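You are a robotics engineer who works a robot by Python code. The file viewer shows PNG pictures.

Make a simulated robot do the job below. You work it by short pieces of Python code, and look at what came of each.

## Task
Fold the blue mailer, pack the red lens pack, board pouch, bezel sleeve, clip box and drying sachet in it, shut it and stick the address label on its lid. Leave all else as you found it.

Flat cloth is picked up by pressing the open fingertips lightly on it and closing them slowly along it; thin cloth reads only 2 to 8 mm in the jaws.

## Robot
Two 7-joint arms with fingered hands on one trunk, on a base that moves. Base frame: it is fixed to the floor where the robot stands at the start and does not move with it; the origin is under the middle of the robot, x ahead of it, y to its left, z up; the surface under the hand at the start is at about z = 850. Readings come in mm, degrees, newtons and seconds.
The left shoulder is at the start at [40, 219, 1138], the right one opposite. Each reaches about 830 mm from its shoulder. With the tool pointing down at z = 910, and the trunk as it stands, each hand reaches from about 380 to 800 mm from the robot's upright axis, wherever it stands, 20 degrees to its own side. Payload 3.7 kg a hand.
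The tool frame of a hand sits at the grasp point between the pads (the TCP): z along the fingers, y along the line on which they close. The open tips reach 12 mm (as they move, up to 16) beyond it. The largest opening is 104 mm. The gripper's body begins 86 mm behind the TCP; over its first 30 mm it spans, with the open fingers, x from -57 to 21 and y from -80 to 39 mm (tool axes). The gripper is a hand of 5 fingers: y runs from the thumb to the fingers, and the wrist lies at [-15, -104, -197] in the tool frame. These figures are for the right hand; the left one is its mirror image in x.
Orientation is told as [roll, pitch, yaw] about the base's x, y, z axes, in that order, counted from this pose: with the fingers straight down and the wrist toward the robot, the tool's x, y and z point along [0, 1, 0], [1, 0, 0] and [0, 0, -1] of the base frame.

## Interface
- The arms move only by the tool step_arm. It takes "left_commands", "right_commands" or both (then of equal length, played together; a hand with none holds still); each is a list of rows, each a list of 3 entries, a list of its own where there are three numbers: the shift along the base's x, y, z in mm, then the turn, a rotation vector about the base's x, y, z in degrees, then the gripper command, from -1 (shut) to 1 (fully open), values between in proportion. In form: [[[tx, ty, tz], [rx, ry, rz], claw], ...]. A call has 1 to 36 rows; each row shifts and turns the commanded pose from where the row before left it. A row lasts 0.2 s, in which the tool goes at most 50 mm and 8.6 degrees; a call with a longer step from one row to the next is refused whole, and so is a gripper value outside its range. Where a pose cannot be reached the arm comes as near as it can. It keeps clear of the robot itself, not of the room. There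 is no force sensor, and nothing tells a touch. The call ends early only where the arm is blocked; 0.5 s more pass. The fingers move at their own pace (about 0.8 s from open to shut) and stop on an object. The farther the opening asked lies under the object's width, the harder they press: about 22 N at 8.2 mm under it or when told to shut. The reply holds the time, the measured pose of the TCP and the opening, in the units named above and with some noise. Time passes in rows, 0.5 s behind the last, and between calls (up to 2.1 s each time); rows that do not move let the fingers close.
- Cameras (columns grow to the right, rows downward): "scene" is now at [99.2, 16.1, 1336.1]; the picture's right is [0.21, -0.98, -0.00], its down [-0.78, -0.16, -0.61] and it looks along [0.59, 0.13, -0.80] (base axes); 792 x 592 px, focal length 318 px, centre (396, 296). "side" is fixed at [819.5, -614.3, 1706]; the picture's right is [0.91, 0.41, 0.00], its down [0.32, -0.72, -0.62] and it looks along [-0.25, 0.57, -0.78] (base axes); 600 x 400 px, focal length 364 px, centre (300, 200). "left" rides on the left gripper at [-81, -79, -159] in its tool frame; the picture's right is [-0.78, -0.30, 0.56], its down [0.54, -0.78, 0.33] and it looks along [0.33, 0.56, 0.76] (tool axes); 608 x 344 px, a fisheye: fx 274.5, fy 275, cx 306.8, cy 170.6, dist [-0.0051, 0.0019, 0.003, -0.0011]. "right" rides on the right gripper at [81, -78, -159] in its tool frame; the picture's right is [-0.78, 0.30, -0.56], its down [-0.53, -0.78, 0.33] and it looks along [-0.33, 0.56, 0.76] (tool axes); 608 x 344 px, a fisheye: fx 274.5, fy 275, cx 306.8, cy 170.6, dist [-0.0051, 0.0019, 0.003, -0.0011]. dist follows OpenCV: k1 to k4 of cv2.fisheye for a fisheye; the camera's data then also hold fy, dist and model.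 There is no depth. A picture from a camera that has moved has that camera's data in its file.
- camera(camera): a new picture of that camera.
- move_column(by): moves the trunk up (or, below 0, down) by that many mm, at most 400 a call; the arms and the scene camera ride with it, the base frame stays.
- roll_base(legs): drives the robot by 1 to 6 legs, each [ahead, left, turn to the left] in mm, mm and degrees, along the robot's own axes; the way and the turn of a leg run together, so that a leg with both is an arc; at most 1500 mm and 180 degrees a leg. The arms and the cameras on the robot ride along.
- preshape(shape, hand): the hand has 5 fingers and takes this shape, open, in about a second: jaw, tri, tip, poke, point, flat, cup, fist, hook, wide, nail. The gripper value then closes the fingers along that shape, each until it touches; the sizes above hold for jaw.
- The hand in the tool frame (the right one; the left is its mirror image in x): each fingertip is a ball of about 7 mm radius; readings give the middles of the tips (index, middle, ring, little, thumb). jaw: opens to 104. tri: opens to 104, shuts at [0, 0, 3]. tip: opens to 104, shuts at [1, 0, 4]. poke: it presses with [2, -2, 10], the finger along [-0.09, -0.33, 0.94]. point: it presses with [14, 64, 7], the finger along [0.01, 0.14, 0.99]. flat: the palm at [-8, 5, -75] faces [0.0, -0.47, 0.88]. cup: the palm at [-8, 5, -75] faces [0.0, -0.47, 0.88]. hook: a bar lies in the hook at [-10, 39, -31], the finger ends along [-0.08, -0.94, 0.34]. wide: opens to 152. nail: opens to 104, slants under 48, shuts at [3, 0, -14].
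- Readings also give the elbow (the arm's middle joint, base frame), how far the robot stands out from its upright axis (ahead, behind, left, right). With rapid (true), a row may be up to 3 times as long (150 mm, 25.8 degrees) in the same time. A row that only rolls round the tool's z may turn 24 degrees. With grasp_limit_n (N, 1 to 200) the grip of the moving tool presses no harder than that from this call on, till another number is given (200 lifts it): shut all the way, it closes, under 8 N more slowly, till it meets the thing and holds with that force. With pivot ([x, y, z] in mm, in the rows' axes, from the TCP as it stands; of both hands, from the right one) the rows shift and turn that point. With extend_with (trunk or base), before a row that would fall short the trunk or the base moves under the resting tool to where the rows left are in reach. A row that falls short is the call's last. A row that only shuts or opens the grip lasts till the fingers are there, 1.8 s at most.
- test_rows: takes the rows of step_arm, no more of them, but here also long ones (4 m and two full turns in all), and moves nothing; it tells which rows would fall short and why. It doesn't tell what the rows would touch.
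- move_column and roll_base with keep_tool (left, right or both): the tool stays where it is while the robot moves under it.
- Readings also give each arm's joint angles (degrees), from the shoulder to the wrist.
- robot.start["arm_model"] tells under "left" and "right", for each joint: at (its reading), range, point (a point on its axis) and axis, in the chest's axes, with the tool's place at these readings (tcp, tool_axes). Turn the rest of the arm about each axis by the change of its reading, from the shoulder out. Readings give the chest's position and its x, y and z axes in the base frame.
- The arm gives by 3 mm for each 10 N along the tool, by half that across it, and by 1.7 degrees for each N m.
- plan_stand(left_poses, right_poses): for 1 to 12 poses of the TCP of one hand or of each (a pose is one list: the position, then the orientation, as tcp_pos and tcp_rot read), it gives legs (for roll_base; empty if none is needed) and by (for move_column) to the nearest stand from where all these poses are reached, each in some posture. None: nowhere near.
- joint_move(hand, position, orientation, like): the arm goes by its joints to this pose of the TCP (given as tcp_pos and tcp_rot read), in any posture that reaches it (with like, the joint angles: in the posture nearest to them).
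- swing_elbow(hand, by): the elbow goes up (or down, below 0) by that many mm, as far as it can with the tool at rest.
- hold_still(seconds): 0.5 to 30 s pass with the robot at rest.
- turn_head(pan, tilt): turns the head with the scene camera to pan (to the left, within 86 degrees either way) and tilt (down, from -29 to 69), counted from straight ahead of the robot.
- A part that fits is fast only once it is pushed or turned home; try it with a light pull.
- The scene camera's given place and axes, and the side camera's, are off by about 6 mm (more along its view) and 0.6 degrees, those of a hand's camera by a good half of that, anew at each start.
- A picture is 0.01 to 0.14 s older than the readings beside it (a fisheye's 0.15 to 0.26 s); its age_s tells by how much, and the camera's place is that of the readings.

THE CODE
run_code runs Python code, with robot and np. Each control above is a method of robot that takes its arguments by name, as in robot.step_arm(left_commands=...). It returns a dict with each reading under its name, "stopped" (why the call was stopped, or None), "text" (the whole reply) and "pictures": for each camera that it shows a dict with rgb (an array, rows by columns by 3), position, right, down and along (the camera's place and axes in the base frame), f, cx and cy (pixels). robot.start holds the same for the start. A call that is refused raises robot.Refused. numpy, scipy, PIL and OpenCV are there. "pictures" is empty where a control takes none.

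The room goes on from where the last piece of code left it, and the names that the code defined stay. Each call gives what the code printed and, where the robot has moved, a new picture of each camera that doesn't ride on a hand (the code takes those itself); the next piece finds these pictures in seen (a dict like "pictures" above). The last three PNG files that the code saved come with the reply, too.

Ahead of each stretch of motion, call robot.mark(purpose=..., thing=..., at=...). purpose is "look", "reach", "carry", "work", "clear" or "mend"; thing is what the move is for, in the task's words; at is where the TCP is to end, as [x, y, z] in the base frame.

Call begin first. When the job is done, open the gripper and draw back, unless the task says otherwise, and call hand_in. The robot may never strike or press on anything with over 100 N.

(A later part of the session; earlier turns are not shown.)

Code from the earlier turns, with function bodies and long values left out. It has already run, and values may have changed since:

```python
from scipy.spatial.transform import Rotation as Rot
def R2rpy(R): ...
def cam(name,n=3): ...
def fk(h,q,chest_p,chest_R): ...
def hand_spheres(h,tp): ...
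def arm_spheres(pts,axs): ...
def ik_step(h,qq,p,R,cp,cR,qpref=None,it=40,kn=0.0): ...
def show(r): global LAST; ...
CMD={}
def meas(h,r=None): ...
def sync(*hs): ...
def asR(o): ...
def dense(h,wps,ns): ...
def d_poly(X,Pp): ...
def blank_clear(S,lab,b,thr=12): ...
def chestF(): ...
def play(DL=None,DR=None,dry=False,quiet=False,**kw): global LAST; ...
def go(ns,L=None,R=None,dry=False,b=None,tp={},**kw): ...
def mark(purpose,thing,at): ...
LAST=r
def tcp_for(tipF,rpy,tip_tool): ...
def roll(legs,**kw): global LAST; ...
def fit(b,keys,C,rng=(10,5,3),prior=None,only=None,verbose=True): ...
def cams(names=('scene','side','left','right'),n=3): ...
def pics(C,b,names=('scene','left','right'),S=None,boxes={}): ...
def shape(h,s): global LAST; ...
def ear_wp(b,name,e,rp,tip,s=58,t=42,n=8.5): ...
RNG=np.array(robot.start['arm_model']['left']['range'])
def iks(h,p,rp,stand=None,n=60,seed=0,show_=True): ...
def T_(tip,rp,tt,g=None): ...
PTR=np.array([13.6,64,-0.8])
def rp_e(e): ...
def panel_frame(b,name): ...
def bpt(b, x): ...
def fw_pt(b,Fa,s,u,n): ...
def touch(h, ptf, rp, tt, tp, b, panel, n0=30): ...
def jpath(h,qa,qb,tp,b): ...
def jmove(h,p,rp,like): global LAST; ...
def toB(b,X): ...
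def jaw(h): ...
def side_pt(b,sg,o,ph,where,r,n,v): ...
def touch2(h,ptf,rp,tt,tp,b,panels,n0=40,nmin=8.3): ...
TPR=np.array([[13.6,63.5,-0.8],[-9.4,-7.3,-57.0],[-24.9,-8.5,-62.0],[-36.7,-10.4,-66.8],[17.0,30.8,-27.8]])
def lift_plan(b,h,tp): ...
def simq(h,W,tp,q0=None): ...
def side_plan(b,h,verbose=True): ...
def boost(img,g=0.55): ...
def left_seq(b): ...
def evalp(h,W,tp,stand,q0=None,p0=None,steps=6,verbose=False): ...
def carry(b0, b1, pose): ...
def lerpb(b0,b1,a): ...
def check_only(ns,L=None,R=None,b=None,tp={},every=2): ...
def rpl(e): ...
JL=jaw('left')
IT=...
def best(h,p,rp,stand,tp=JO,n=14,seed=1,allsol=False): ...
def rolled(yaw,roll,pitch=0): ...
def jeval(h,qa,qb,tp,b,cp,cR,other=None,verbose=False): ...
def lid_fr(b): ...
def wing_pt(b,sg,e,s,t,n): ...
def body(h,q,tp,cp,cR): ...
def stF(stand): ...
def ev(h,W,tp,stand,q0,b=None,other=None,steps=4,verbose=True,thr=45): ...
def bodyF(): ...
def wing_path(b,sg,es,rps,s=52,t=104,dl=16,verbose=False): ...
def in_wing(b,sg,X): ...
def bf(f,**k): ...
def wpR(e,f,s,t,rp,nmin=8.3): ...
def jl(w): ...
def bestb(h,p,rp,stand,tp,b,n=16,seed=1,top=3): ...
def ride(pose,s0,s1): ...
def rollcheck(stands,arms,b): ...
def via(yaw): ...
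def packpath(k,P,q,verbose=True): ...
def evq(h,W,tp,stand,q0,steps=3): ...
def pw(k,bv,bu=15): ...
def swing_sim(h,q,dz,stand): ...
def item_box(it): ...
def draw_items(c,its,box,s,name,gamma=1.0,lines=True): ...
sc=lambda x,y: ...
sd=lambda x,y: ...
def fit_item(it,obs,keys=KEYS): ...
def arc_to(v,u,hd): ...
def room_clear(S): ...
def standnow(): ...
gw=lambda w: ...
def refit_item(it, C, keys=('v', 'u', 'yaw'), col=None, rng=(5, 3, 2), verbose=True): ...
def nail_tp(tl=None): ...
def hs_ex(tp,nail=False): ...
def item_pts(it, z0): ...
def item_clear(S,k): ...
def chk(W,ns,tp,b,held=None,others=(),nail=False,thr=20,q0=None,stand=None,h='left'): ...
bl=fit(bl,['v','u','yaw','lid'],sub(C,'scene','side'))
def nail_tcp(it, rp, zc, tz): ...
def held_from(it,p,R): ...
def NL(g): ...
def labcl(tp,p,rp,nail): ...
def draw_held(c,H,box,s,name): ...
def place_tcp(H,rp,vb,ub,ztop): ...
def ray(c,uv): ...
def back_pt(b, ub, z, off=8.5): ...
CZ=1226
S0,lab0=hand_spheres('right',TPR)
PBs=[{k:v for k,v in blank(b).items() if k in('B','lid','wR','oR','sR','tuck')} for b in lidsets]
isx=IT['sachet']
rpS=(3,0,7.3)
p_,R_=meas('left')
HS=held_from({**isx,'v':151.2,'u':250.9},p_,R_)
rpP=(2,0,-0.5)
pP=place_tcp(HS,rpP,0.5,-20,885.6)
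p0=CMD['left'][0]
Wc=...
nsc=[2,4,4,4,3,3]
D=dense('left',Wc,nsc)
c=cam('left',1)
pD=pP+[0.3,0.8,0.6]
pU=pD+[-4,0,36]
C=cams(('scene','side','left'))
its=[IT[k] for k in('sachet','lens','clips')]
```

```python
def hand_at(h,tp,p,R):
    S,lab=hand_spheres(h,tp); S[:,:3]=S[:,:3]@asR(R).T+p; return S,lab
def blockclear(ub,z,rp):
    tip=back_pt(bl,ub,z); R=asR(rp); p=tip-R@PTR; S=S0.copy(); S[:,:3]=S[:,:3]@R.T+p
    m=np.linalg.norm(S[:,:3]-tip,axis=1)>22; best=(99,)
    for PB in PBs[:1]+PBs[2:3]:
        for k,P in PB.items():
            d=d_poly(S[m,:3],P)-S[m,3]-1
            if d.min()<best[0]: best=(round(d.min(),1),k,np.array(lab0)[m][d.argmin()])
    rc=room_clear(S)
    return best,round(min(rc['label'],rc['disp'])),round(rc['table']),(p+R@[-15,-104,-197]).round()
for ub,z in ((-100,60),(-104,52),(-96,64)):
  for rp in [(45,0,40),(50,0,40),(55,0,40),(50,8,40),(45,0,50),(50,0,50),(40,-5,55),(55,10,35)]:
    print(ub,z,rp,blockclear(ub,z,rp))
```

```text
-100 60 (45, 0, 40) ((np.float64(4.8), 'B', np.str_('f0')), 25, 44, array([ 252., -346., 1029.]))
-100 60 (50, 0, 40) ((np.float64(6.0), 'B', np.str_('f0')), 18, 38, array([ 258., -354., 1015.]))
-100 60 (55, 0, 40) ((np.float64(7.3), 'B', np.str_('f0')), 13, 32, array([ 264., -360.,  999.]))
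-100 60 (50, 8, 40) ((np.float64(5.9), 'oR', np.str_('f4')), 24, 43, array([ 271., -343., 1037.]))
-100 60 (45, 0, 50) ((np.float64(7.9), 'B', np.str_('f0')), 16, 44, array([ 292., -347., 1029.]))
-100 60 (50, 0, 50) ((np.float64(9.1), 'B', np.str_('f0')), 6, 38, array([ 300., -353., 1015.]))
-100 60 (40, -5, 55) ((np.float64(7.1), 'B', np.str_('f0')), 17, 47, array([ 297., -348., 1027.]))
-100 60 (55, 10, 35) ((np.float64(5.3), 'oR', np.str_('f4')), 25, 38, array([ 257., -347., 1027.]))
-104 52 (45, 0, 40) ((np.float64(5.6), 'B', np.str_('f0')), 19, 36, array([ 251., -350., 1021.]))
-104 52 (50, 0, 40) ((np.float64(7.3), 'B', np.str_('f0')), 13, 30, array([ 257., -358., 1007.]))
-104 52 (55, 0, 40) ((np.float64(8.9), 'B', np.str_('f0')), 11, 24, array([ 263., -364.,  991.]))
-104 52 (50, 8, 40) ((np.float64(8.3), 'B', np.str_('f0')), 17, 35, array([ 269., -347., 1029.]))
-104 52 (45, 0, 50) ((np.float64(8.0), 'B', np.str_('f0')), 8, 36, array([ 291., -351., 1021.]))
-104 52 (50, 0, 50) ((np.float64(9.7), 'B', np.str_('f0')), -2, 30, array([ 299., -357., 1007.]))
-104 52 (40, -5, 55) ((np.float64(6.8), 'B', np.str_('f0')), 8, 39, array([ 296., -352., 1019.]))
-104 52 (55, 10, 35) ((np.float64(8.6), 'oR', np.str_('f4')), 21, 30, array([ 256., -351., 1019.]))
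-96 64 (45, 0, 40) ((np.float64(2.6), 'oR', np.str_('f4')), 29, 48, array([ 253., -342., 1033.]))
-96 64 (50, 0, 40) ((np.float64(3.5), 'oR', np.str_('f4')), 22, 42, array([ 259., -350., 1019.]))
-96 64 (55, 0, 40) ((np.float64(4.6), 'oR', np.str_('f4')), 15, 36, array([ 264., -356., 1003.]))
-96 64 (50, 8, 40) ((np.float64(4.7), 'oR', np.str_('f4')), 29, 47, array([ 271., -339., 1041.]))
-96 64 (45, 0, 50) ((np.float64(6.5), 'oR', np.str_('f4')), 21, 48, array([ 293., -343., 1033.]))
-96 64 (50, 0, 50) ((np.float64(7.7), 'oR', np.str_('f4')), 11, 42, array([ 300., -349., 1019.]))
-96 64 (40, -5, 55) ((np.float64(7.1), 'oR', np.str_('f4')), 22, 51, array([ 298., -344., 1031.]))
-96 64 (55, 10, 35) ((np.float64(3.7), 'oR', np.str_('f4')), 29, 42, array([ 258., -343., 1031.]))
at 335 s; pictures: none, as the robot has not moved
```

```python
def tuck_fr(b):
    h,a,n=lid_fr(b); c=h+147.5*a; t=np.radians(b['B']+b['lid']+b['tuck'])
    return c,np.array([np.cos(t),0,np.sin(t)]),np.array([np.sin(t),0,-np.cos(t)])   # crease, along, outer normal
def tuck_pt(b,s,off,ub):
    c,d,n=tuck_fr(b); x=c+s*d+off*n; x[1]=ub; return bpt(b,x)
def lid_top(b,e,off,ub):
    h,a,n=lid_fr(b); x=h+e*a-off*n; x[1]=ub; return bpt(b,x)
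UB=-55
def ph1(b0,yaw=0,rol=0):
    W=[];Bs=[]
    for lid,th,pit in ((5.5,0,-12),(6,15,-22),(8,35,-38),(11,58,-52),(15,82,-62),(11,62,-50),(7,43,-38)):
        b={**b0,'lid':lid,'tuck':th}; rp=(rol,pit,yaw+b0['yaw']); W.append((tcp_for(tuck_pt(b,61,0,UB),rp,[0,-0.5,3.5]),rp,-1)); Bs.append(b)
    return W,Bs
def ph2(b0,g=gw(66),yaw=0,rol=0,s0=50):
    W=[];Bs=[]; th=JL(g)[4]
    for lid,tk,pit,s in ((5.5,40,-8,s0),(22,56,-8,s0-2.5),(40,72,-10,s0-5),(54,83,-12,s0-7.5),(64,88,-14,s0-9),(73,91,-16,s0-10),(83,91,-18,s0-11)):
        b={**b0,'lid':lid,'tuck':tk}; rp=(rol,pit,yaw+b0['yaw']); W.append((tcp_for(tuck_pt(b,s,8,UB),rp,th),rp,g)); Bs.append(b)
    return W,Bs
W1,B1=ph1(bl); W2,B2=ph2(bl)
rpB=(45,3,40); pB=tcp_for(back_pt(bl,-100,61),rpB,PTR)
s_now=standnow(); qL0=np.array(LAST['left_joint angles']); qR0=np.array(LAST['right_joint angles'])
def base_sim(h,q,s0,s1,n=10):
    cp,cR=stF(s0); p,R,_,_=fk(h,q,cp,cR)
    for t in np.linspace(0,1,n+1)[1:]:
        cp,cR=stF(np.array(s0)*(1-t)+np.array(s1)*t); q,ep,er=ik_step(h,q,p,R,cp,cR)
    return q
qLa=ev('left',[([150,-50,1010],(0,-8,0))],JL(0),s_now,qL0,verbose=False)
for stand in [(-345,-260,15,CZ),(-345,-200,10,CZ),(-345,-200,20,CZ)]:
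    print('STAND',stand); q=base_sim('left',qLa,s_now,stand); print(q.round())
    q=ev('left',[([240,-70,1165],(0,-12,0),0)]+W1+[([200,-70,1150],(0,-15,0),0)]+W2,JL,stand,q,thr=0)
    ev('right',[(pB+[25,-40,170],(25,-25,50)),(pB+[20,-10,50],rpB),(pB,rpB)],TPR,stand,qR0,b=bl,thr=30)
```

```text
STAND (-345, -260, 15, 1226)
[ 68.  35. -70. 109.  39. -76.  55.]
  [ 240  -70 1165] [  0 -12   0] q [ 86  20 -64  85  49 -79  44] elb [ -97  131 1217]  {}
  [ 281  -71 1140] [  0 -12   0] q [ 85  16 -65  74  48 -72  39] elb [ -84  107 1210]  {}
  [ 263  -71 1138] [  0 -22   0] q [ 80  22 -66  90  37 -69  49] elb [-105  139 1185]  {}
  [ 236  -71 1128] [  0 -38   0] q [ 71  30 -67 106  14 -64  63] elb [-140  168 1140]  {}
  [ 209  -71 1107] [  0 -52   0] q [ 58  34 -68 115 -14 -59  74] elb [-178  178 1088]  {}
  [ 191  -71 1077] [  0 -62   0] q [ 47  35 -68 114 -39 -54  86] elb [-213  174 1046]  {}
  [ 207  -71 1103] [  0 -50   0] q [ 58  34 -68 115 -11 -60  73] elb [-177  178 1090]  {}
  [ 232  -71 1124] [  0 -38   0] q [ 70  30 -67 107  13 -64  63] elb [-142  169 1137]  {}
  [ 200  -70 1150] [  0 -15   0] q [ 83  27 -64 100  46 -81  51] elb [-118  159 1199]  {}
  [ 294  -71 1129] [ 0 -8  0] q [ 86  12 -66  65  51 -72  35] elb [ -74   88 1216]  {}
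  [ 234  -71 1104] [ 0 -8  0] q [ 82  21 -67  86  48 -77  45] elb [-100  133 1190]  {}
  [ 188  -71 1060] [  0 -10   0] q [ 75  28 -69 102  42 -77  53] elb [-129  163 1159]  {}
  [ 167  -71 1022] [  0 -12   0] q [ 69  31 -71 108  35 -75  58] elb [-148  174 1134]  {}
  [158 -71 995] [  0 -14   0] q [ 65  33 -73 111  28 -72  61] elb [-161  179 1117]  {}
  [153 -71 971] [  0 -16   0] q [ 62  34 -74 112  22 -70  63] elb [-172  181 1102]  {}
  [150 -71 946] [  0 -18   0] q [ 58  35 -76 111  15 -67  66] elb [-183  181 1087]  {}
  [ 260 -205 1074] [ 25 -25  50] q [ 78  46 -79  83 -60  32 163] elb [  26 -610 1183]  {'board': -4, 'tuck': (27, 'f0')}
  [ 255 -175  954] [45  3 40] q [ 79  30 -98  56 -37  43 168] elb [  54 -526 1170]  {'board': 2, 'lid': (14, 'f0'), 'tuck': (21, 'f0'), 'wR': (14, 'f0')}
  [ 235 -165  904] [45  3 40] q [ 72  29 -94  57 -42  39 167] elb [  47 -523 1136]  {'board': -21, 'B': (0, 'f0'), 'lid': (3, 'f0'), 'eBR': (4, 'f0'), 'wR': (4, 'f0'), 'oR': (5, 'f4'), 'sR': (6, 'f4'), 'iR': (13, 'f4'), 'label': 28}
STAND (-345, -200, 10, 1226)
[ 68.  32. -71. 113.  35. -83.  64.]
  [ 240  -70 1165] [  0 -12   0] q [ 86  19 -64  89  46 -85  51] elb [ -61  162 1216]  {}
  [ 281  -71 1140] [  0 -12   0] q [ 85  15 -66  79  44 -78  47] elb [ -52  142 1208]  {}
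  [ 263  -71 1138] [  0 -22   0] q [ 81  21 -68  93  33 -76  56] elb [ -68  171 1187]  {}
  [ 236  -71 1128] [  0 -38   0] q [ 73  28 -71 109  10 -73  69] elb [ -94  199 1148]  {}
  [ 209  -71 1107] [  0 -52   0] q [ 63  31 -76 117 -16 -71  79] elb [-123  212 1104]  {}
  [ 191  -71 1077] [  0 -62   0] q [ 54  33 -80 116 -39 -70  89] elb [-148  214 1068]  {}
  [ 207  -71 1103] [  0 -50   0] q [ 63  31 -75 117 -14 -72  78] elb [-122  212 1105]  {}
  [ 232  -71 1124] [  0 -38   0] q [ 72  28 -71 110   9 -73  69] elb [ -96  200 1144]  {}
  [ 200  -70 1150] [  0 -15   0] q [ 83  24 -65 103  42 -88  58] elb [ -75  185 1198]  {}
  [ 294  -71 1129] [ 0 -8  0] q [ 86  12 -66  70  47 -77  43] elb [ -46  125 1212]  {}
  [ 234  -71 1104] [ 0 -8  0] q [ 81  20 -67  90  44 -83  52] elb [ -64  164 1187]  {}
  [ 188  -71 1060] [  0 -10   0] q [ 74  26 -69 105  38 -84  61] elb [ -86  191 1155]  {}
  [ 167  -71 1022] [  0 -12   0] q [ 69  28 -72 111  31 -83  65] elb [-102  202 1131]  {}
  [158 -71 995] [  0 -14   0] q [ 66  30 -75 113  24 -81  68] elb [-113  207 1114]  {}
  [153 -71 971] [  0 -16   0] q [ 62  31 -77 114  18 -78  71] elb [-123  209 1100]  {}
  [150 -71 946] [  0 -18   0] q [ 59  31 -79 114  12 -76  73] elb [-133  210 1085]  {}
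  [ 260 -205 1074] [ 25 -25  50] q [ 75  45 -73  78 -57  40 154] elb [  -5 -575 1171]  {'board': -13, 'tuck': (27, 'f0')}
  [ 255 -175  954] [45  3 40] q [ 76  29 -91  52 -42  51 165] elb [  29 -493 1158]  {'board': -25, 'lid': (14, 'f0'), 'tuck': (21, 'f0'), 'wR': (14, 'f0')}
  [ 235 -165  904] [45  3 40] q [ 69  28 -88  53 -45  47 163] elb [  20 -492 1126]  {'board': -46, 'B': (0, 'f0'), 'lid': (3, 'f0'), 'eBR': (4, 'f0'), 'wR': (4, 'f0'), 'oR': (5, 'f4'), 'sR': (6, 'f4'), 'iR': (13, 'f4'), 'label': 28}
STAND (-345, -200, 20, 1226)
[ 70.  20. -73. 104.  35. -79.  58.]
  [ 240  -70 1165] [  0 -12   0] q [ 88   6 -65  78  46 -80  46] elb [ -91  140 1222]  {}
  [ 281  -71 1140] [  0 -12   0] q [ 87   1 -67  65  45 -72  41] elb [ -82  114 1216]  {}
  [ 263  -71 1138] [  0 -22   0] q [ 82   8 -69  82  34 -70  52] elb [ -97  149 1191]  {}
  [ 236  -71 1128] [  0 -38   0] q [ 74  15 -72 100  11 -67  66] elb [-124  182 1146]  {}
  [ 209  -71 1107] [  0 -52   0] q [ 63  19 -76 108 -16 -64  76] elb [-155  194 1094]  {}
  [ 191  -71 1077] [  0 -62   0] q [ 54  21 -79 108 -39 -61  87] elb [-184  194 1053]  {}
  [ 207  -71 1103] [  0 -50   0] q [ 64  19 -76 109 -13 -65  75] elb [-154  194 1095]  {}
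  [ 232  -71 1124] [  0 -38   0] q [ 73  15 -72 101  10 -67  66] elb [-126  183 1142]  {}
  [ 200  -70 1150] [  0 -15   0] q [ 84  12 -66  93  42 -83  53] elb [-106  169 1202]  {}
  [ 294  -71 1129] [ 0 -8  0] q [ 88  -4 -66  55  48 -71  36] elb [ -75   91 1224]  {}
  [ 234  -71 1104] [ 0 -8  0] q [ 83   6 -68  79  45 -78  47] elb [ -93  142 1194]  {}
  [ 188  -71 1060] [  0 -10   0] q [ 76  13 -71  95  38 -80  56] elb [-115  173 1158]  {}
  [ 167  -71 1022] [  0 -12   0] q [ 71  16 -74 102  31 -78  61] elb [-131  185 1132]  {}
  [158 -71 995] [  0 -14   0] q [ 67  18 -77 104  26 -76  63] elb [-143  191 1113]  {}
  [153 -71 971] [  0 -16   0] q [ 64  19 -79 105  20 -74  66] elb [-153  193 1097]  {}
  [150 -71 946] [  0 -18   0] q [ 61  20 -81 105  13 -71  68] elb [-163  194 1081]  {}
  [ 260 -205 1074] [ 25 -25  50] q [ 70  61 -69  89 -57  37 158] elb [   8 -591 1176]  {'board': -11, 'tuck': (27, 'f0')}
  [ 255 -175  954] [45  3 40] q [ 76  47 -93  67 -41  44 168] elb [  50 -521 1169]  {'board': -10, 'lid': (14, 'f0'), 'tuck': (21, 'f0'), 'wR': (14, 'f0')}
  [ 235 -165  904] [45  3 40] q [ 67  46 -88  68 -45  40 166] elb [  43 -518 1137]  {'board': -26, 'B': (0, 'f0'), 'lid': (3, 'f0'), 'eBR': (4, 'f0'), 'wR': (4, 'f0'), 'oR': (5, 'f4'), 'sR': (6, 'f4'), 'iR': (13, 'f4'), 'label': 28}
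at 335 s; pictures: none, as the robot has not moved
```

```python
def family(h,p,rp,stand,tp,q0,lo=-40,hi=40,step=0.05):
    # walk the null space both ways, without joint limits
    cp,cR=stF(stand); R=asR(rp); q=np.array(q0,float)
    def solve(q):
        for _ in range(30):
            pp,RR,pts,axs=fk(h,q,cp,cR); e=np.concatenate([(p-pp)/300,Rot.from_matrix(R@RR.T).as_rotvec()]); J=np.vstack([np.cross(axs,pp-pts).T/300,axs.T])
            dq=J.T@np.linalg.solve(J@J.T+1e-5*np.eye(6),e); m=np.abs(dq).max(); q=q+np.degrees(dq*min(1,0.3/(m+1e-9)))
            if np.abs(e).max()<5e-4: return q,J,pts,axs
        return None,None,None,None
    q,J,pts,axs=solve(q)
    if q is None: return []
    out=[]
    for sg,N in ((1,hi),(-1,-lo)):
        qq=q.copy(); JJ=J; pv=None
        for i in range(N):
            n=np.linalg.svd(JJ)[2][-1]
            n=n*(sg*np.sign(n[0]) if pv is None else np.sign(n@pv)); pv=n
            qq,JJ,pts,axs=solve(qq+np.degrees(n*step))
            if qq is None: break
            out.append((sg*(i+1),qq.copy(),pts[3].copy(),room_clear(arm_spheres(pts,axs))['board']))
    out.sort(key=lambda o:o[0]); return out
def flipq(q):
    q=np.array(q,float); q[4]=(q[4]+360)%360-180; q[5]*=-1; q[6]=(q[6]+360)%360-180; return q
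mg=lambda q:np.minimum(q-RNG[:,0],RNG[:,1]-q).min()
for stand in [(-345,-260,15,CZ),(-345,-180,15,CZ),(-345,-100,10,CZ),(-345,-330,15,CZ)]:
  for ub,z,rp in [(-100,61,(45,3,40)),(-102,61,(35,0,45)),(-104,61,(25,-5,55)),(-104,62,(15,-15,70))]:
    p=tcp_for(back_pt(bl,ub,z),rp,PTR); F_=family('right',p,rp,stand,TPR,[72,29,-94,57,-42,39,167],step=0.08,lo=-15,hi=25)
    if not F_: print(stand[:3],rp,'none'); continue
    a=max(F_,key=lambda o:min(o[3],3*mg(o[1])+15)); b_=max(F_,key=lambda o:min(o[3],3*mg(flipq(o[1]))+15))
    print(stand[:3],rp,blockclear(ub,z,rp)[0][0],'| A',a[1].round().astype(int),round(a[3]),round(mg(a[1])),'| B',flipq(b_[1]).round().astype(int),round(b_[3]),round(mg(flipq(b_[1]))))
```

```text
(-345, -260, 15) (45, 3, 40) 5.2 | A [  90   21 -137   57   18   35  136] 43 10 | B [  91   20 -141   57 -155  -36  -48] 48 6
(-345, -260, 15) (35, 0, 45) 5.1 | A [  91   22 -134   59    5   31  136] 50 13 | B [  94   19 -142   59 -161  -32  -52] 61 3
(-345, -260, 15) (25, -5, 55) 4.4 | A [  92   21 -136   57    5   33  123] 52 11 | B [  85   25 -118   57  158  -34  -42] 25 6
(-345, -260, 15) (15, -15, 70) 3.3 | A [  89   18 -140   47   21   42   93] 38 7 | B [  89   18 -140   47 -159  -42  -87] 38 5
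(-345, -180, 15) (45, 3, 40) 5.2 | A [  91   32 -138   62   16   39  131] 46 9 | B [  93   30 -143   62 -157  -40  -52] 54 4
(-345, -180, 15) (35, 0, 45) 5.1 | A [  93   33 -135   64    4   35  131] 52 12 | B [  85   37 -119   64  161  -36  -36] 20 3
(-345, -180, 15) (25, -5, 55) 4.4 | A [  92   32 -134   62    1   36  119] 51 13 | B [  86   36 -120   62  161  -37  -49] 24 3
(-345, -180, 15) (15, -15, 70) 3.3 | A [  90   29 -138   53   16   45   90] 40 9 | B [  91   27 -143   53 -157  -46  -93] 48 4
(-345, -100, 10) (45, 3, 40) 5.2 | A [  90   31 -140   55   16   49  129] 33 7 | B [  91   30 -143   55 -161  -50  -53] 37 3
(-345, -100, 10) (35, 0, 45) 5.1 | A [  92   32 -138   58    8   45  125] 43 9 | B [  95   30 -146   58 -163  -45  -60] 54 1
(-345, -100, 10) (25, -5, 55) 4.4 | A [  92   31 -137   56    5   46  113] 42 10 | B [  95   28 -147   56 -162  -47  -74] 58 0
(-345, -100, 10) (15, -15, 70) 3.3 | A [  88   27 -143   44   20   57   86] 26 4 | B [  88   27 -143   44 -160  -57  -94] 26 4
(-345, -330, 15) (45, 3, 40) 5.2 | A [  88   10 -140   48   23   35  139] 35 7 | B [  88   10 -140   48 -157  -35  -41] 35 7
(-345, -330, 15) (35, 0, 45) 5.1 | A [  90   10 -137   49   11   31  139] 43 10 | B [  91    8 -144   49 -159  -32  -46] 49 3
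(-345, -330, 15) (25, -5, 55) 4.4 | A [  89   10 -137   46    7   33  128] 41 10 | B [  91    7 -143   46 -162  -34  -57] 48 2
(-345, -330, 15) (15, -15, 70) 3.3 | A [  86    6 -144   36   27   43   98] 24 3 | B [  86    6 -144   36 -153  -43  -82] 24 3
at 335 s; pictures: none, as the robot has not moved
```

```python
for stand in [(-345,-230,15,CZ),(-345,-230,25,CZ),(-345,-160,25,CZ),(-345,-230,35,CZ),(-335,-230,20,CZ)]:
  for ub,z,rp in [(-102,61,(35,0,45)),(-102,61,(35,10,45)),(-103,61,(28,5,52)),(-103,61,(35,5,38))]:
    p=tcp_for(back_pt(bl,ub,z),rp,PTR); F_=family('right',p,rp,stand,TPR,[90,25,-130,60,5,33,135],step=0.06,lo=-10,hi=10)
    if not F_: print(stand[:3],rp,'none'); continue
    a=max(F_,key=lambda o:min(o[3],3*mg(o[1])+15)); bc=blockclear(ub,z,rp)
    print(stand[:3],rp,bc[0],bc[1],'|',a[1].round().astype(int),a[2].round(),round(a[3]),round(mg(a[1])))
print(LAST['text'])
```

```text
(-345, -230, 15) (35, 0, 45) (np.float64(5.1), 'B', np.str_('f0')) 38 | [  92   26 -135   62    6   32  134] [  62. -479. 1223.] 53 12
(-345, -230, 15) (35, 10, 45) (np.float64(6.9), 'oR', np.str_('f4')) 49 | [  93   23 -133   55  -10   41  154] [  65. -459. 1227.] 57 14
(-345, -230, 15) (28, 5, 52) (np.float64(5.4), 'lid', np.str_('f0')) 53 | [  93   22 -133   55  -12   40  143] [  65. -458. 1228.] 57 14
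(-345, -230, 15) (35, 5, 38) (np.float64(5.0), 'B', np.str_('f0')) 47 | [  94   28 -131   68  -12   26  156] [  61. -489. 1232.] 60 16
(-345, -230, 25) (35, 0, 45) (np.float64(5.1), 'B', np.str_('f0')) 38 | [  93   44 -131   75   -5   26  138] [  87. -502. 1227.] 59 16
(-345, -230, 25) (35, 10, 45) (np.float64(6.9), 'oR', np.str_('f4')) 49 | [  96   40 -132   70  -18   35  158] [  92. -482. 1239.] 66 14
(-345, -230, 25) (28, 5, 52) (np.float64(5.4), 'lid', np.str_('f0')) 53 | [  95   41 -130   70  -22   34  150] [  91. -483. 1237.] 65 17
(-345, -230, 25) (35, 5, 38) (np.float64(5.0), 'B', np.str_('f0')) 47 | [  97   44 -134   80  -16   20  158] [  86. -503. 1243.] 69 13
(-345, -160, 25) (35, 0, 45) (np.float64(5.1), 'B', np.str_('f0')) 38 | [  94   53 -132   77   -6   31  134] [  68. -480. 1228.] 57 15
(-345, -160, 25) (35, 10, 45) (np.float64(6.9), 'oR', np.str_('f4')) 49 | [  96   50 -131   73  -22   39  155] [  75. -464. 1237.] 65 16
(-345, -160, 25) (28, 5, 52) (np.float64(5.4), 'lid', np.str_('f0')) 53 | [  96   50 -131   73  -23   38  144] [  75. -464. 1237.] 66 16
(-345, -160, 25) (35, 5, 38) (np.float64(5.0), 'B', np.str_('f0')) 47 | [  96   55 -131   83  -23   25  157] [  63. -489. 1235.] 62 15
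(-345, -230, 35) (35, 0, 45) (np.float64(5.1), 'B', np.str_('f0')) 38 | [  96   61 -133   84  -11   22  140] [ 103. -514. 1230.] 58 14
(-345, -230, 35) (35, 10, 45) (np.float64(6.9), 'oR', np.str_('f4')) 49 | [ 101   57 -136   81  -24   30  161] [ 111. -493. 1247.] 69 11
(-345, -230, 35) (28, 5, 52) (np.float64(5.4), 'lid', np.str_('f0')) 53 | [ 100   57 -134   81  -28   30  153] [ 110. -495. 1245.] 68 13
(-345, -230, 35) (35, 5, 38) (np.float64(5.0), 'B', np.str_('f0')) 47 | [ 103   60 -140   90  -22   16  161] [ 104. -511. 1249.] 71 7
(-335, -230, 20) (35, 0, 45) (np.float64(5.1), 'B', np.str_('f0')) 38 | [  93   37 -132   72   -2   26  137] [  84. -500. 1226.] 58 15
(-335, -230, 20) (35, 10, 45) (np.float64(6.9), 'oR', np.str_('f4')) 49 | [  95   33 -132   67  -16   35  157] [  88. -479. 1238.] 67 15
(-335, -230, 20) (28, 5, 52) (np.float64(5.4), 'lid', np.str_('f0')) 53 | [  95   33 -130   67  -20   35  149] [  88. -480. 1236.] 65 17
(-335, -230, 20) (35, 5, 38) (np.float64(5.0), 'B', np.str_('f0')) 47 | [  96   37 -134   78  -14   20  157] [  83. -501. 1242.] 70 13
clock: 334.9
left_tcp_pos: [494.5, 170.1, 915.2]
left_tcp_rot: [1.7, 0.2, 20.8]
left_opening: 45.1
left_shape: nail
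left_fingertips: [[-0.1, 29.9, -14.2], [9.1, -3.4, -47.5], [25.1, -6.7, -55.1], [35.7, -7.2, -61.7], [-1.1, -31.3, -14.3]]
left_joint angles: [52.8, 105.7, -84.5, 114.3, 45.6, -34.6, 64.1]
left_elbow: [146.3, 187.9, 1269.9]
right_tcp_pos: [533.1, -604.7, 1250.7]
right_tcp_rot: [0.1, -55.0, 55.1]
right_opening: 0.0
right_shape: point
right_fingertips: [[13.9, 59.2, 2.7], [-10.3, -7.1, -58.1], [-24.7, -10.8, -61.2], [-36.9, -9.6, -67.4], [18.0, 30.0, -27.2]]
right_joint angles: [57.4, 88.7, -46.7, 114.7, -7.3, 34.2, 104.8]
right_elbow: [144.6, -883.4, 1228.7]
left joints allow a turn about the tool's z of: [10.0, -140.0]
trunk travel left (down, up): [-464.0, 8.0]
robot x, y, heading: [121.4, -341.5, -4.7]
stands out: [468.0, 295.0, 606.0, 599.0]
chest position: [119.9, -344.3, 1225.8]
chest axes: [[0.9969, -0.0787, -0.0003], [0.0787, 0.9969, -0.0002], [0.0004, 0.0002, 1.0]]
head pan, tilt: [40.0, 52.0]
at 335 s; pictures: none, as the robot has not moved
```

```python
K=(-342,-220,22); KS=(K[0]-3,K[1]-3,K[2],CZ)
WA=[([168,-45,980],(0,-4,0),gw(47)),([175,-65,1090],(0,-10,0),gw(47))]
qLa=chk(WA,[2,3],NL,bl,nail=True,thr=40)
cp,cR=stF(s_now); p,R,_,_=fk('left',qLa,cp,cR); q=qLa.copy()
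for t in np.linspace(0,1,9)[1:]:
    s=np.array(s_now)*(1-t)+np.array(KS)*t; cp,cR=stF(s); q,ep,er=ik_step('left',q,p,R,cp,cR); S,lab,pts=body('left',q,JL(1),cp,cR)
    SR,_,_=body('right',qR0,TPR,cp,cR)
    print(q.round().astype(int),pts[3].round(),round(room_clear(S)['Lwall']),blank_clear(S,lab,bl,40),'R board',round(room_clear(SR)['board']),'LR',round((np.linalg.norm(S[:,None,:3]-SR[None,:,:3],axis=2)-S[:,None,3]-SR[None,:,3]).min()))
qLK=q; SLK=S
print(fk('right',qR0,cp,cR)[0].round(),R2rpy(fk('right',qR0,cp,cR)[1]).round())
rpB=(30,5,48); pB=tcp_for(back_pt(bl,-102,61),rpB,PTR); print(pB,blockclear(-102,61,rpB))
for off in ([15,-40,60],[20,-50,90]):
    pPre=pB+off
    F_=family('right',pPre,rpB,KS,TPR,[95,33,-130,67,-20,35,149],step=0.05,lo=-8,hi=8)
    for o in F_[::3]:
        qe=ev('right',[(pB+[8,-5,10],rpB),(pB,rpB)],TPR,KS,o[1],verbose=False); S,lab,pts=body('right',qe,TPR,cp,cR)
        print(off,o[1].round().astype(int),round(o[3]),'->',qe.round().astype(int),round(room_clear(S)['board']),jeval('right',qR0,o[1],TPR,bl,cp,cR,other=SLK))
print(arc_to(*K))
```

```text
[168 -45 980] [ 0 -4  0] q [ 55 114 -79 123  51 -37  62] elb [-177  108 1293] step [34  2] {'lid': (36, 'pip')}
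  [ 175  -65 1090] [  0 -10   0] q [ 57 120 -61 128  65 -46  55] elb [-206  107 1312] step [39  2] {}
[ 54 105 -52 127  61 -57  57] [-184.  142. 1276.] 175 {'tuck': (37, 'f2')} R board 153 LR 322
[ 53  88 -44 125  57 -69  56] [-159.  163. 1222.] 154 {'tuck': (37, 'f2')} R board 141 LR 322
[ 57  70 -43 122  51 -80  52] [-136.  167. 1173.] 147 {'tuck': (37, 'f2')} R board 126 LR 322
[ 62  56 -47 118  47 -85  51] [-123.  165. 1148.] 147 {'tuck': (37, 'f2')} R board 101 LR 322
[ 65  44 -51 114  43 -88  49] [-118.  163. 1139.] 148 {'tuck': (37, 'f2')} R board 99 LR 264
[ 68  33 -55 109  41 -88  49] [-119.  161. 1136.] 149 {'tuck': (37, 'f2')} R board 105 LR 202
[ 71  22 -58 103  39 -87  48] [-124.  159. 1139.] 151 {'tuck': (37, 'f2')} R board 94 LR 143
[ 73  13 -61  97  38 -85  47] [-131.  156. 1143.] 154 {'tuck': (37, 'f2')} R board 73 LR 92
[ 140. -274. 1252.] [ -0. -55.  82.]
[ 243.96919513 -173.8419363   909.4306883 ] ((np.float64(5.3), 'wR', np.str_('f0')), 52, 53, array([ 267., -315., 1081.]))
[15, -40, 60] [  97   46 -120   71  -35   42  161] 72 -> [  89   41 -119   69  -35   35  161] 46 ({'board': 11, 'disp': 63, 'label': 71, 'other': 64, 'tuck': 34, 'lid': 12, 'wR': 6, 'eBR': 47, 'oR': 47, 'sR': 49, 'iR': 52, 'B': 46}, 33, 969)
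[15, -40, 60] [ 100   45 -125   71  -29   41  158] 80 -> [  91   40 -123   69  -30   34  157] 54 ({'board': 13, 'disp': 63, 'label': 71, 'other': 59, 'tuck': 34, 'lid': 11, 'wR': 2, 'B': 46, 'eBR': 47, 'oR': 47, 'sR': 49, 'iR': 52}, 39, 969)
[15, -40, 60] [ 102   44 -130   71  -24   40  155] 87 -> [  94   38 -128   69  -23   32  153] 61 ({'board': 13, 'disp': 63, 'label': 71, 'other': 54, 'tuck': 34, 'lid': 10, 'wR': -3, 'B': 46, 'eBR': 47, 'oR': 47, 'sR': 49, 'iR': 50}, 46, 969)
[15, -40, 60] [ 105   42 -136   71  -16   39  150] 94 -> [  97   36 -135   69  -12   31  147] 72 ({'board': 14, 'disp': 63, 'label': 71, 'other': 49, 'tuck': 35, 'lid': 9, 'wR': -8, 'B': 46, 'eBR': 47, 'oR': 45, 'sR': 46, 'iR': 47}, 56, 969)
[15, -40, 60] [ 107   40 -141   71  -10   38  147] 100 -> [  99   34 -140   69   -5   31  142] 77 ({'board': 14, 'disp': 63, 'label': 71, 'other': 45, 'tuck': 36, 'lid': 8, 'wR': -8, 'oR': 43, 'sR': 44, 'B': 45, 'eBR': 46, 'iR': 45}, 63, 969)
[15, -40, 60] [ 108   38 -145   71   -4   38  143] 105 -> [ 100   33 -144   69    3   31  137] 82 ({'board': 14, 'disp': 63, 'label': 71, 'other': 42, 'tuck': 37, 'lid': 7, 'wR': -9, 'B': 43, 'eBR': 44, 'oR': 40, 'sR': 41, 'iR': 42}, 71, 969)
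[20, -50, 90] [ 101   48 -121   71  -35   46  162] 84 -> [  89   41 -118   69  -36   35  161] 45 ({'board': 16, 'disp': 86, 'other': 67, 'tuck': 33, 'lid': 19, 'wR': 13, 'B': 77, 'eBR': 79, 'oR': 77, 'sR': 79, 'iR': 82}, 35, 999)
[20, -50, 90] [ 104   46 -126   71  -30   44  159] 91 -> [  91   40 -123   69  -30   34  158] 52 ({'board': 17, 'disp': 86, 'other': 62, 'tuck': 32, 'lid': 16, 'wR': 8, 'B': 77, 'eBR': 79, 'oR': 77, 'sR': 79, 'iR': 82}, 42, 999)
[20, -50, 90] [ 106   45 -131   71  -24   43  156] 98 -> [  94   38 -128   69  -23   33  154] 61 ({'board': 17, 'disp': 86, 'other': 56, 'tuck': 31, 'lid': 15, 'wR': 4, 'B': 77, 'eBR': 79, 'oR': 77, 'sR': 77, 'iR': 79}, 49, 999)
[20, -50, 90] [ 109   43 -138   71  -17   42  152] 105 -> [  97   36 -136   69  -11   31  146] 73 ({'board': 18, 'disp': 86, 'other': 49, 'tuck': 31, 'lid': 14, 'wR': -3, 'oR': 73, 'sR': 74, 'iR': 76, 'B': 76, 'eBR': 77}, 60, 999)
[20, -50, 90] [ 111   41 -142   71  -11   42  148] 111 -> [  99   34 -141   69   -3   31  141] 79 ({'board': 18, 'disp': 86, 'other': 44, 'tuck': 31, 'lid': 14, 'wR': -8, 'B': 73, 'eBR': 75, 'oR': 71, 'sR': 72, 'iR': 73}, 68, 999)
[20, -50, 90] [ 113   39 -147   71   -5   41  145] 116 -> [ 101   32 -146   69    5   31  136] 84 ({'board': 17, 'disp': 86, 'other': 41, 'tuck': 32, 'lid': 15, 'wR': -7, 'B': 71, 'eBR': 72, 'oR': 68, 'sR': 69, 'iR': 70}, 77, 999)
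[5.6, 162.3, 48.0]
at 335 s; pictures: none, as the robot has not moved
```

```python
for off,rp in (([30,-65,200],(20,-10,52)),([30,-65,160],(25,-5,50)),([30,-65,240],(15,-20,55))):
    pPre=pB+off
    F_=family('right',pPre,rp,KS,TPR,[110,45,-125,71,-30,44,150],step=0.06,lo=-10,hi=10)
    for o in F_[::3]:
        qe=ev('right',[(pB+[22,-35,80],rpB),(pB+[10,-5,10],rpB),(pB,rpB)],TPR,KS,o[1],verbose=False); S,lab,pts=body('right',qe,TPR,cp,cR)
        if mg(o[1])>3: print(off,o[1].round().astype(int),round(o[3]),'->',qe.round().astype(int),round(room_clear(S)['board']),jeval('right',qR0,o[1],TPR,bl,cp,cR,other=SLK))
```

```text
[30, -65, 200] [ 106   58 -106   82  -51   46  165] 87 -> [  85   42 -110   69  -45   37  166] 32 ({'board': 31, 'tuck': 48, 'lid': 70, 'wR': 76}, 24, 1109)
[30, -65, 200] [ 110   58 -113   82  -47   44  163] 100 -> [  87   41 -115   69  -39   36  163] 41 ({'board': 32, 'other': 87, 'tuck': 45, 'lid': 68, 'wR': 74}, 30, 1109)
[30, -65, 200] [ 115   56 -120   82  -41   42  160] 113 -> [  90   40 -120   69  -34   34  160] 48 ({'board': 33, 'other': 81, 'tuck': 41, 'lid': 66, 'wR': 71}, 37, 1109)
[30, -65, 200] [ 119   55 -126   82  -36   40  156] 124 -> [  92   39 -125   69  -27   33  156] 56 ({'board': 34, 'other': 74, 'tuck': 37, 'lid': 63, 'wR': 69}, 44, 1109)
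[30, -65, 200] [ 123   53 -134   82  -28   38  151] 135 -> [  96   37 -132   69  -17   32  150] 68 ({'board': 34, 'other': 63, 'tuck': 32, 'lid': 59, 'wR': 65}, 56, 1108)
[30, -65, 200] [ 126   51 -140   82  -21   37  147] 143 -> [  98   35 -138   69   -7   31  144] 76 ({'board': 33, 'other': 54, 'tuck': 29, 'lid': 56, 'wR': 62}, 66, 1107)
[30, -65, 160] [ 100   56 -105   78  -48   48  165] 74 -> [  84   42 -110   69  -45   37  166] 32 ({'board': 24, 'tuck': 46, 'lid': 48, 'wR': 50}, 21, 1069)
[30, -65, 160] [ 105   55 -112   78  -43   46  162] 87 -> [  87   41 -115   69  -39   36  163] 40 ({'board': 27, 'other': 86, 'tuck': 42, 'lid': 45, 'wR': 48}, 27, 1069)
[30, -65, 160] [ 109   54 -119   78  -38   44  159] 100 -> [  90   40 -120   69  -34   34  160] 48 ({'board': 28, 'other': 80, 'tuck': 39, 'lid': 42, 'wR': 45}, 34, 1069)
[30, -65, 160] [ 112   53 -125   78  -32   42  156] 111 -> [  92   39 -125   69  -27   33  156] 56 ({'board': 28, 'other': 73, 'tuck': 35, 'lid': 38, 'wR': 42}, 42, 1069)
[30, -65, 160] [ 117   51 -134   78  -24   41  151] 122 -> [  95   37 -132   69  -17   32  150] 67 ({'board': 29, 'other': 63, 'tuck': 30, 'lid': 32, 'wR': 36}, 54, 1069)
[30, -65, 160] [ 120   49 -139   78  -17   40  147] 129 -> [  98   35 -138   69   -8   31  144] 75 ({'board': 28, 'other': 54, 'tuck': 27, 'lid': 28, 'wR': 31}, 63, 1069)
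[30, -65, 240] [ 107   63 -103   88  -52   41  160] 85 -> [  86   42 -114   69  -41   36  164] 38 ({'board': 37, 'tuck': 67}, 19, 1149)
[30, -65, 240] [ 112   62 -110   88  -47   39  158] 97 -> [  89   41 -118   69  -36   35  161] 45 ({'board': 38, 'tuck': 66}, 24, 1149)
[30, -65, 240] [ 117   61 -117   88  -43   37  155] 109 -> [  91   40 -122   69  -31   34  158] 52 ({'board': 39, 'tuck': 63}, 29, 1149)
[30, -65, 240] [ 121   60 -123   88  -37   35  151] 121 -> [  93   39 -126   69  -26   33  155] 58 ({'board': 40, 'tuck': 61}, 36, 1149)
[30, -65, 240] [ 126   58 -131   88  -29   33  146] 137 -> [  95   37 -131   69  -18   32  151] 66 ({'board': 40, 'other': 83, 'tuck': 57}, 46, 1148)
[30, -65, 240] [ 130   56 -137   88  -23   32  141] 144 -> [  97   36 -136   69  -11   31  146] 73 ({'board': 40, 'other': 75, 'tuck': 54}, 54, 1147)
[30, -65, 240] [ 133   54 -142   88  -16   31  137] 152 -> [  99   34 -141   69   -2   31  141] 79 ({'board': 39, 'other': 67, 'tuck': 50}, 63, 1146)
at 335 s; pictures: none, as the robot has not moved
```

```python
WA=[([168,-45,980],(0,-4,0),gw(47)),([170,-65,1095],(0,-10,0),gw(60))]
mark('reach','mailer tuck flap',W1[0][0])
go([2,3],L=WA)
shape('left','jaw')
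roll([arc_to(*K)],keep_tool='left')
r=robot.turn_head(pan=0,tilt=45); show(r)
```

```text
t=337.0 stopped=None
 left: F [ 169.6  -66.  1093.3] rpy [-0.  -9.7  0. ] open 58.8 nail elb [-212.  108. 1310.] q [ 60 120 -62 129  66 -48  54]
 right: F [ -65.2 -772.2 1250.8] rpy [  0.1 -55.   33.8] open 0.0 point elb [-529. -892. 1228.] q [ 57  89 -47 115  -7  34 104]
 robot F [-353. -377.] hd -26.0 chest z 1227.8
 left joints allow a turn about the tool's z of: [140.0, -70.0]
 dev {'left': [-0.4, -1.0, -1.7], 'right': [-0.2, 0.7, -0.5]}
left jaw [[-5.8, 58.1, 2.7], [10.8, 53.2, 3.8], [27.1, 49.8, 2.4], [44.1, 48.5, -14.7], [-0.6, -60.2, 2.5]] None
t=345.1 stopped=None
 left: F [ 171.6  -67.8 1093.1] rpy [-0.2 -9.8 -0.1] open 96.2 jaw elb [-129.  166. 1153.] q [ 75  14 -63  99  40 -86  50]
 right: F [ 143.5 -271.7 1249.3] rpy [ -0.  -55.2  81.6] open 0.0 point elb [ -84. -692. 1226.] q [ 58  89 -47 115  -7  34 105]
 robot F [-344. -219.] hd 22.2 chest z 1225.4
t=346.7 stopped=None
 left: F [ 171.4  -67.9 1093.1] rpy [-0.2 -9.8 -0.1] open 96.2 jaw elb [-129.  166. 1153.] q [ 75  14 -63  99  40 -86  50]
 right: F [ 143.4 -272.  1249.4] rpy [ -0.  -55.2  81.6] open 0.0 point elb [ -84. -692. 1226.] q [ 58  89 -47 115  -8  34 105]
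 robot F [-344. -219.] hd 22.2 chest z 1225.4
at 347 s; pictures: scene, side
```

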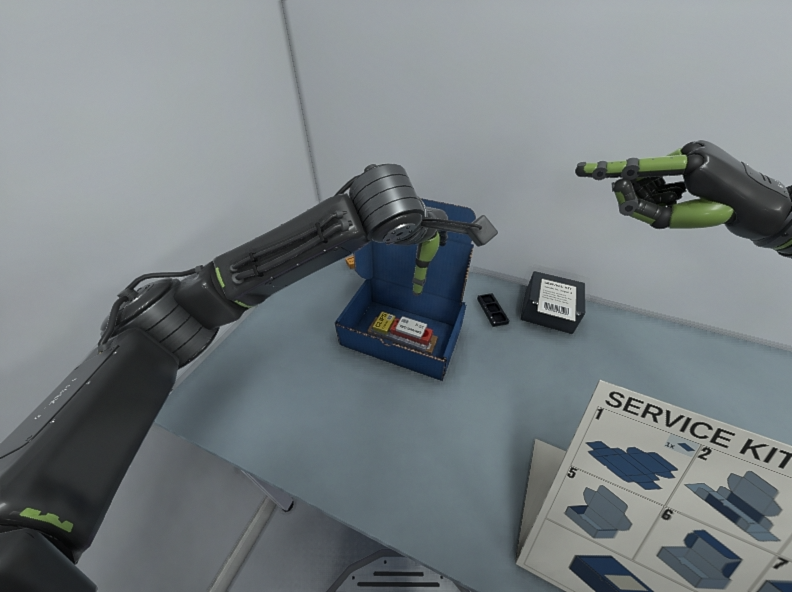

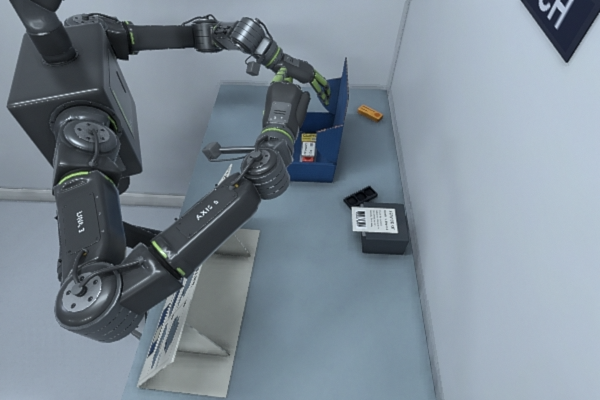

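```python
print(LAST['left_fingertips'],LAST['right_fingertips'])
sync('left'); sync('right'); print(CMD['left'][0],R2rpy(CMD['left'][1]))
C=cams(('scene','side','left','right'),n=4); Cv4=C
b2=fit(bl,('v','u','yaw','B','lid','tuck','F'),{k:C[k] for k in('scene','side')})
b3=fit(bl,('v','u','yaw','B','lid','tuck','F','wL','wR'),C)
pics(C,bl,names=('scene','side','left'))
KS=standnow(); cp,cR=chestF(); qR0=np.array(LAST['right_joint angles']); SLK,_,_=body('left',LAST['left_joint angles'],JL(1),cp,cR)
for off,rp in (([30,-65,240],(15,-20,55)),([25,-75,280],(10,-28,58))):
    pPre=pB+off
    F_=family('right',pPre,rp,KS,TPR,[126,58,-131,88,-29,33,146],step=0.05,lo=-4,hi=4)
    for o in F_[::2]:
        qe=ev('right',[(pB+[22,-35,80],rpB),(pB+[10,-5,10],rpB),(pB,rpB)],TPR,KS,o[1],verbose=False); S,lab,pts=body('right',qe,TPR,cp,cR)
        if mg(o[1])>3: print(off,o[1].round().astype(int),round(o[3]),'->',qe.round().astype(int),round(room_clear(S)['board']),jeval('right',qR0,o[1],TPR,bl,cp,cR,other=SLK))
```

```text
[[-6.1, 59.2, 2.4], [11.2, 58.5, 3.9], [26.7, 59.0, -0.2], [43.1, 56.9, -19.4], [0.3, -59.8, 2.6]] [[13.9, 59.2, 2.7], [-10.3, -7.1, -58.1], [-24.7, -10.8, -61.2], [-36.9, -9.6, -67.4], [18.0, 30.0, -27.2]]
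[ 171.44422986  -67.86820611 1093.1       ] [-0.2        -9.8        -0.09688297]
fit {'v': (186.5, 0.3), 'u': (-16.7, 0.3), 'yaw': (-0.1, 0.2), 'B': (87.9, 0.8), 'lid': (-5.0, 1.4), 'tuck': (10.0, 1.4), 'F': (84.0, 1.2)} n [329, 274] rms 0.85
fit {'v': (190.2, 0.6), 'u': (-17.1, 0.2), 'yaw': (0.6, 0.1), 'B': (89.7, 0.8), 'lid': (-5.2, 1.1), 'tuck': (3.7, 1.1), 'F': (84.6, 0.5), 'wL': (86.5, 1.4), 'wR': (86.9, 0.4)} n [344, 262, 232, 185] rms 1.42
[30, -65, 240] [ 123   60 -125   89  -36   34  151] 125 -> [  94   39 -128   71  -25   32  155] 60 ({'board': 38, 'other': 87, 'tuck': 60}, 38, 1148)
[30, -65, 240] [ 125   59 -128   89  -33   33  149] 131 -> [  95   38 -129   71  -22   32  153] 63 ({'board': 38, 'other': 83, 'tuck': 58}, 42, 1147)
[30, -65, 240] [ 128   58 -133   89  -28   32  145] 138 -> [  96   37 -133   71  -17   31  150] 68 ({'board': 38, 'other': 77, 'tuck': 55}, 49, 1146)
[30, -65, 240] [ 130   57 -136   89  -25   32  143] 142 -> [  97   36 -136   71  -12   31  147] 71 ({'board': 37, 'other': 73, 'tuck': 53}, 53, 1146)
[25, -75, 280] [ 126   65 -123   94  -38   32  147] 118 -> [  94   39 -128   71  -24   32  155] 60 ({'board': 44}, 31, 1186)
[25, -75, 280] [ 129   65 -126   94  -35   31  145] 125 -> [  95   38 -130   71  -22   32  153] 63 ({'board': 44}, 35, 1186)
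[25, -75, 280] [ 132   64 -131   94  -30   30  142] 134 -> [  96   37 -132   71  -17   31  150] 67 ({'board': 44}, 40, 1185)
[25, -75, 280] [ 134   63 -134   94  -27   29  139] 141 -> [  97   37 -135   71  -14   31  148] 70 ({'board': 44}, 44, 1185)
at 351 s; pictures: a.png, b.png, c.png
```

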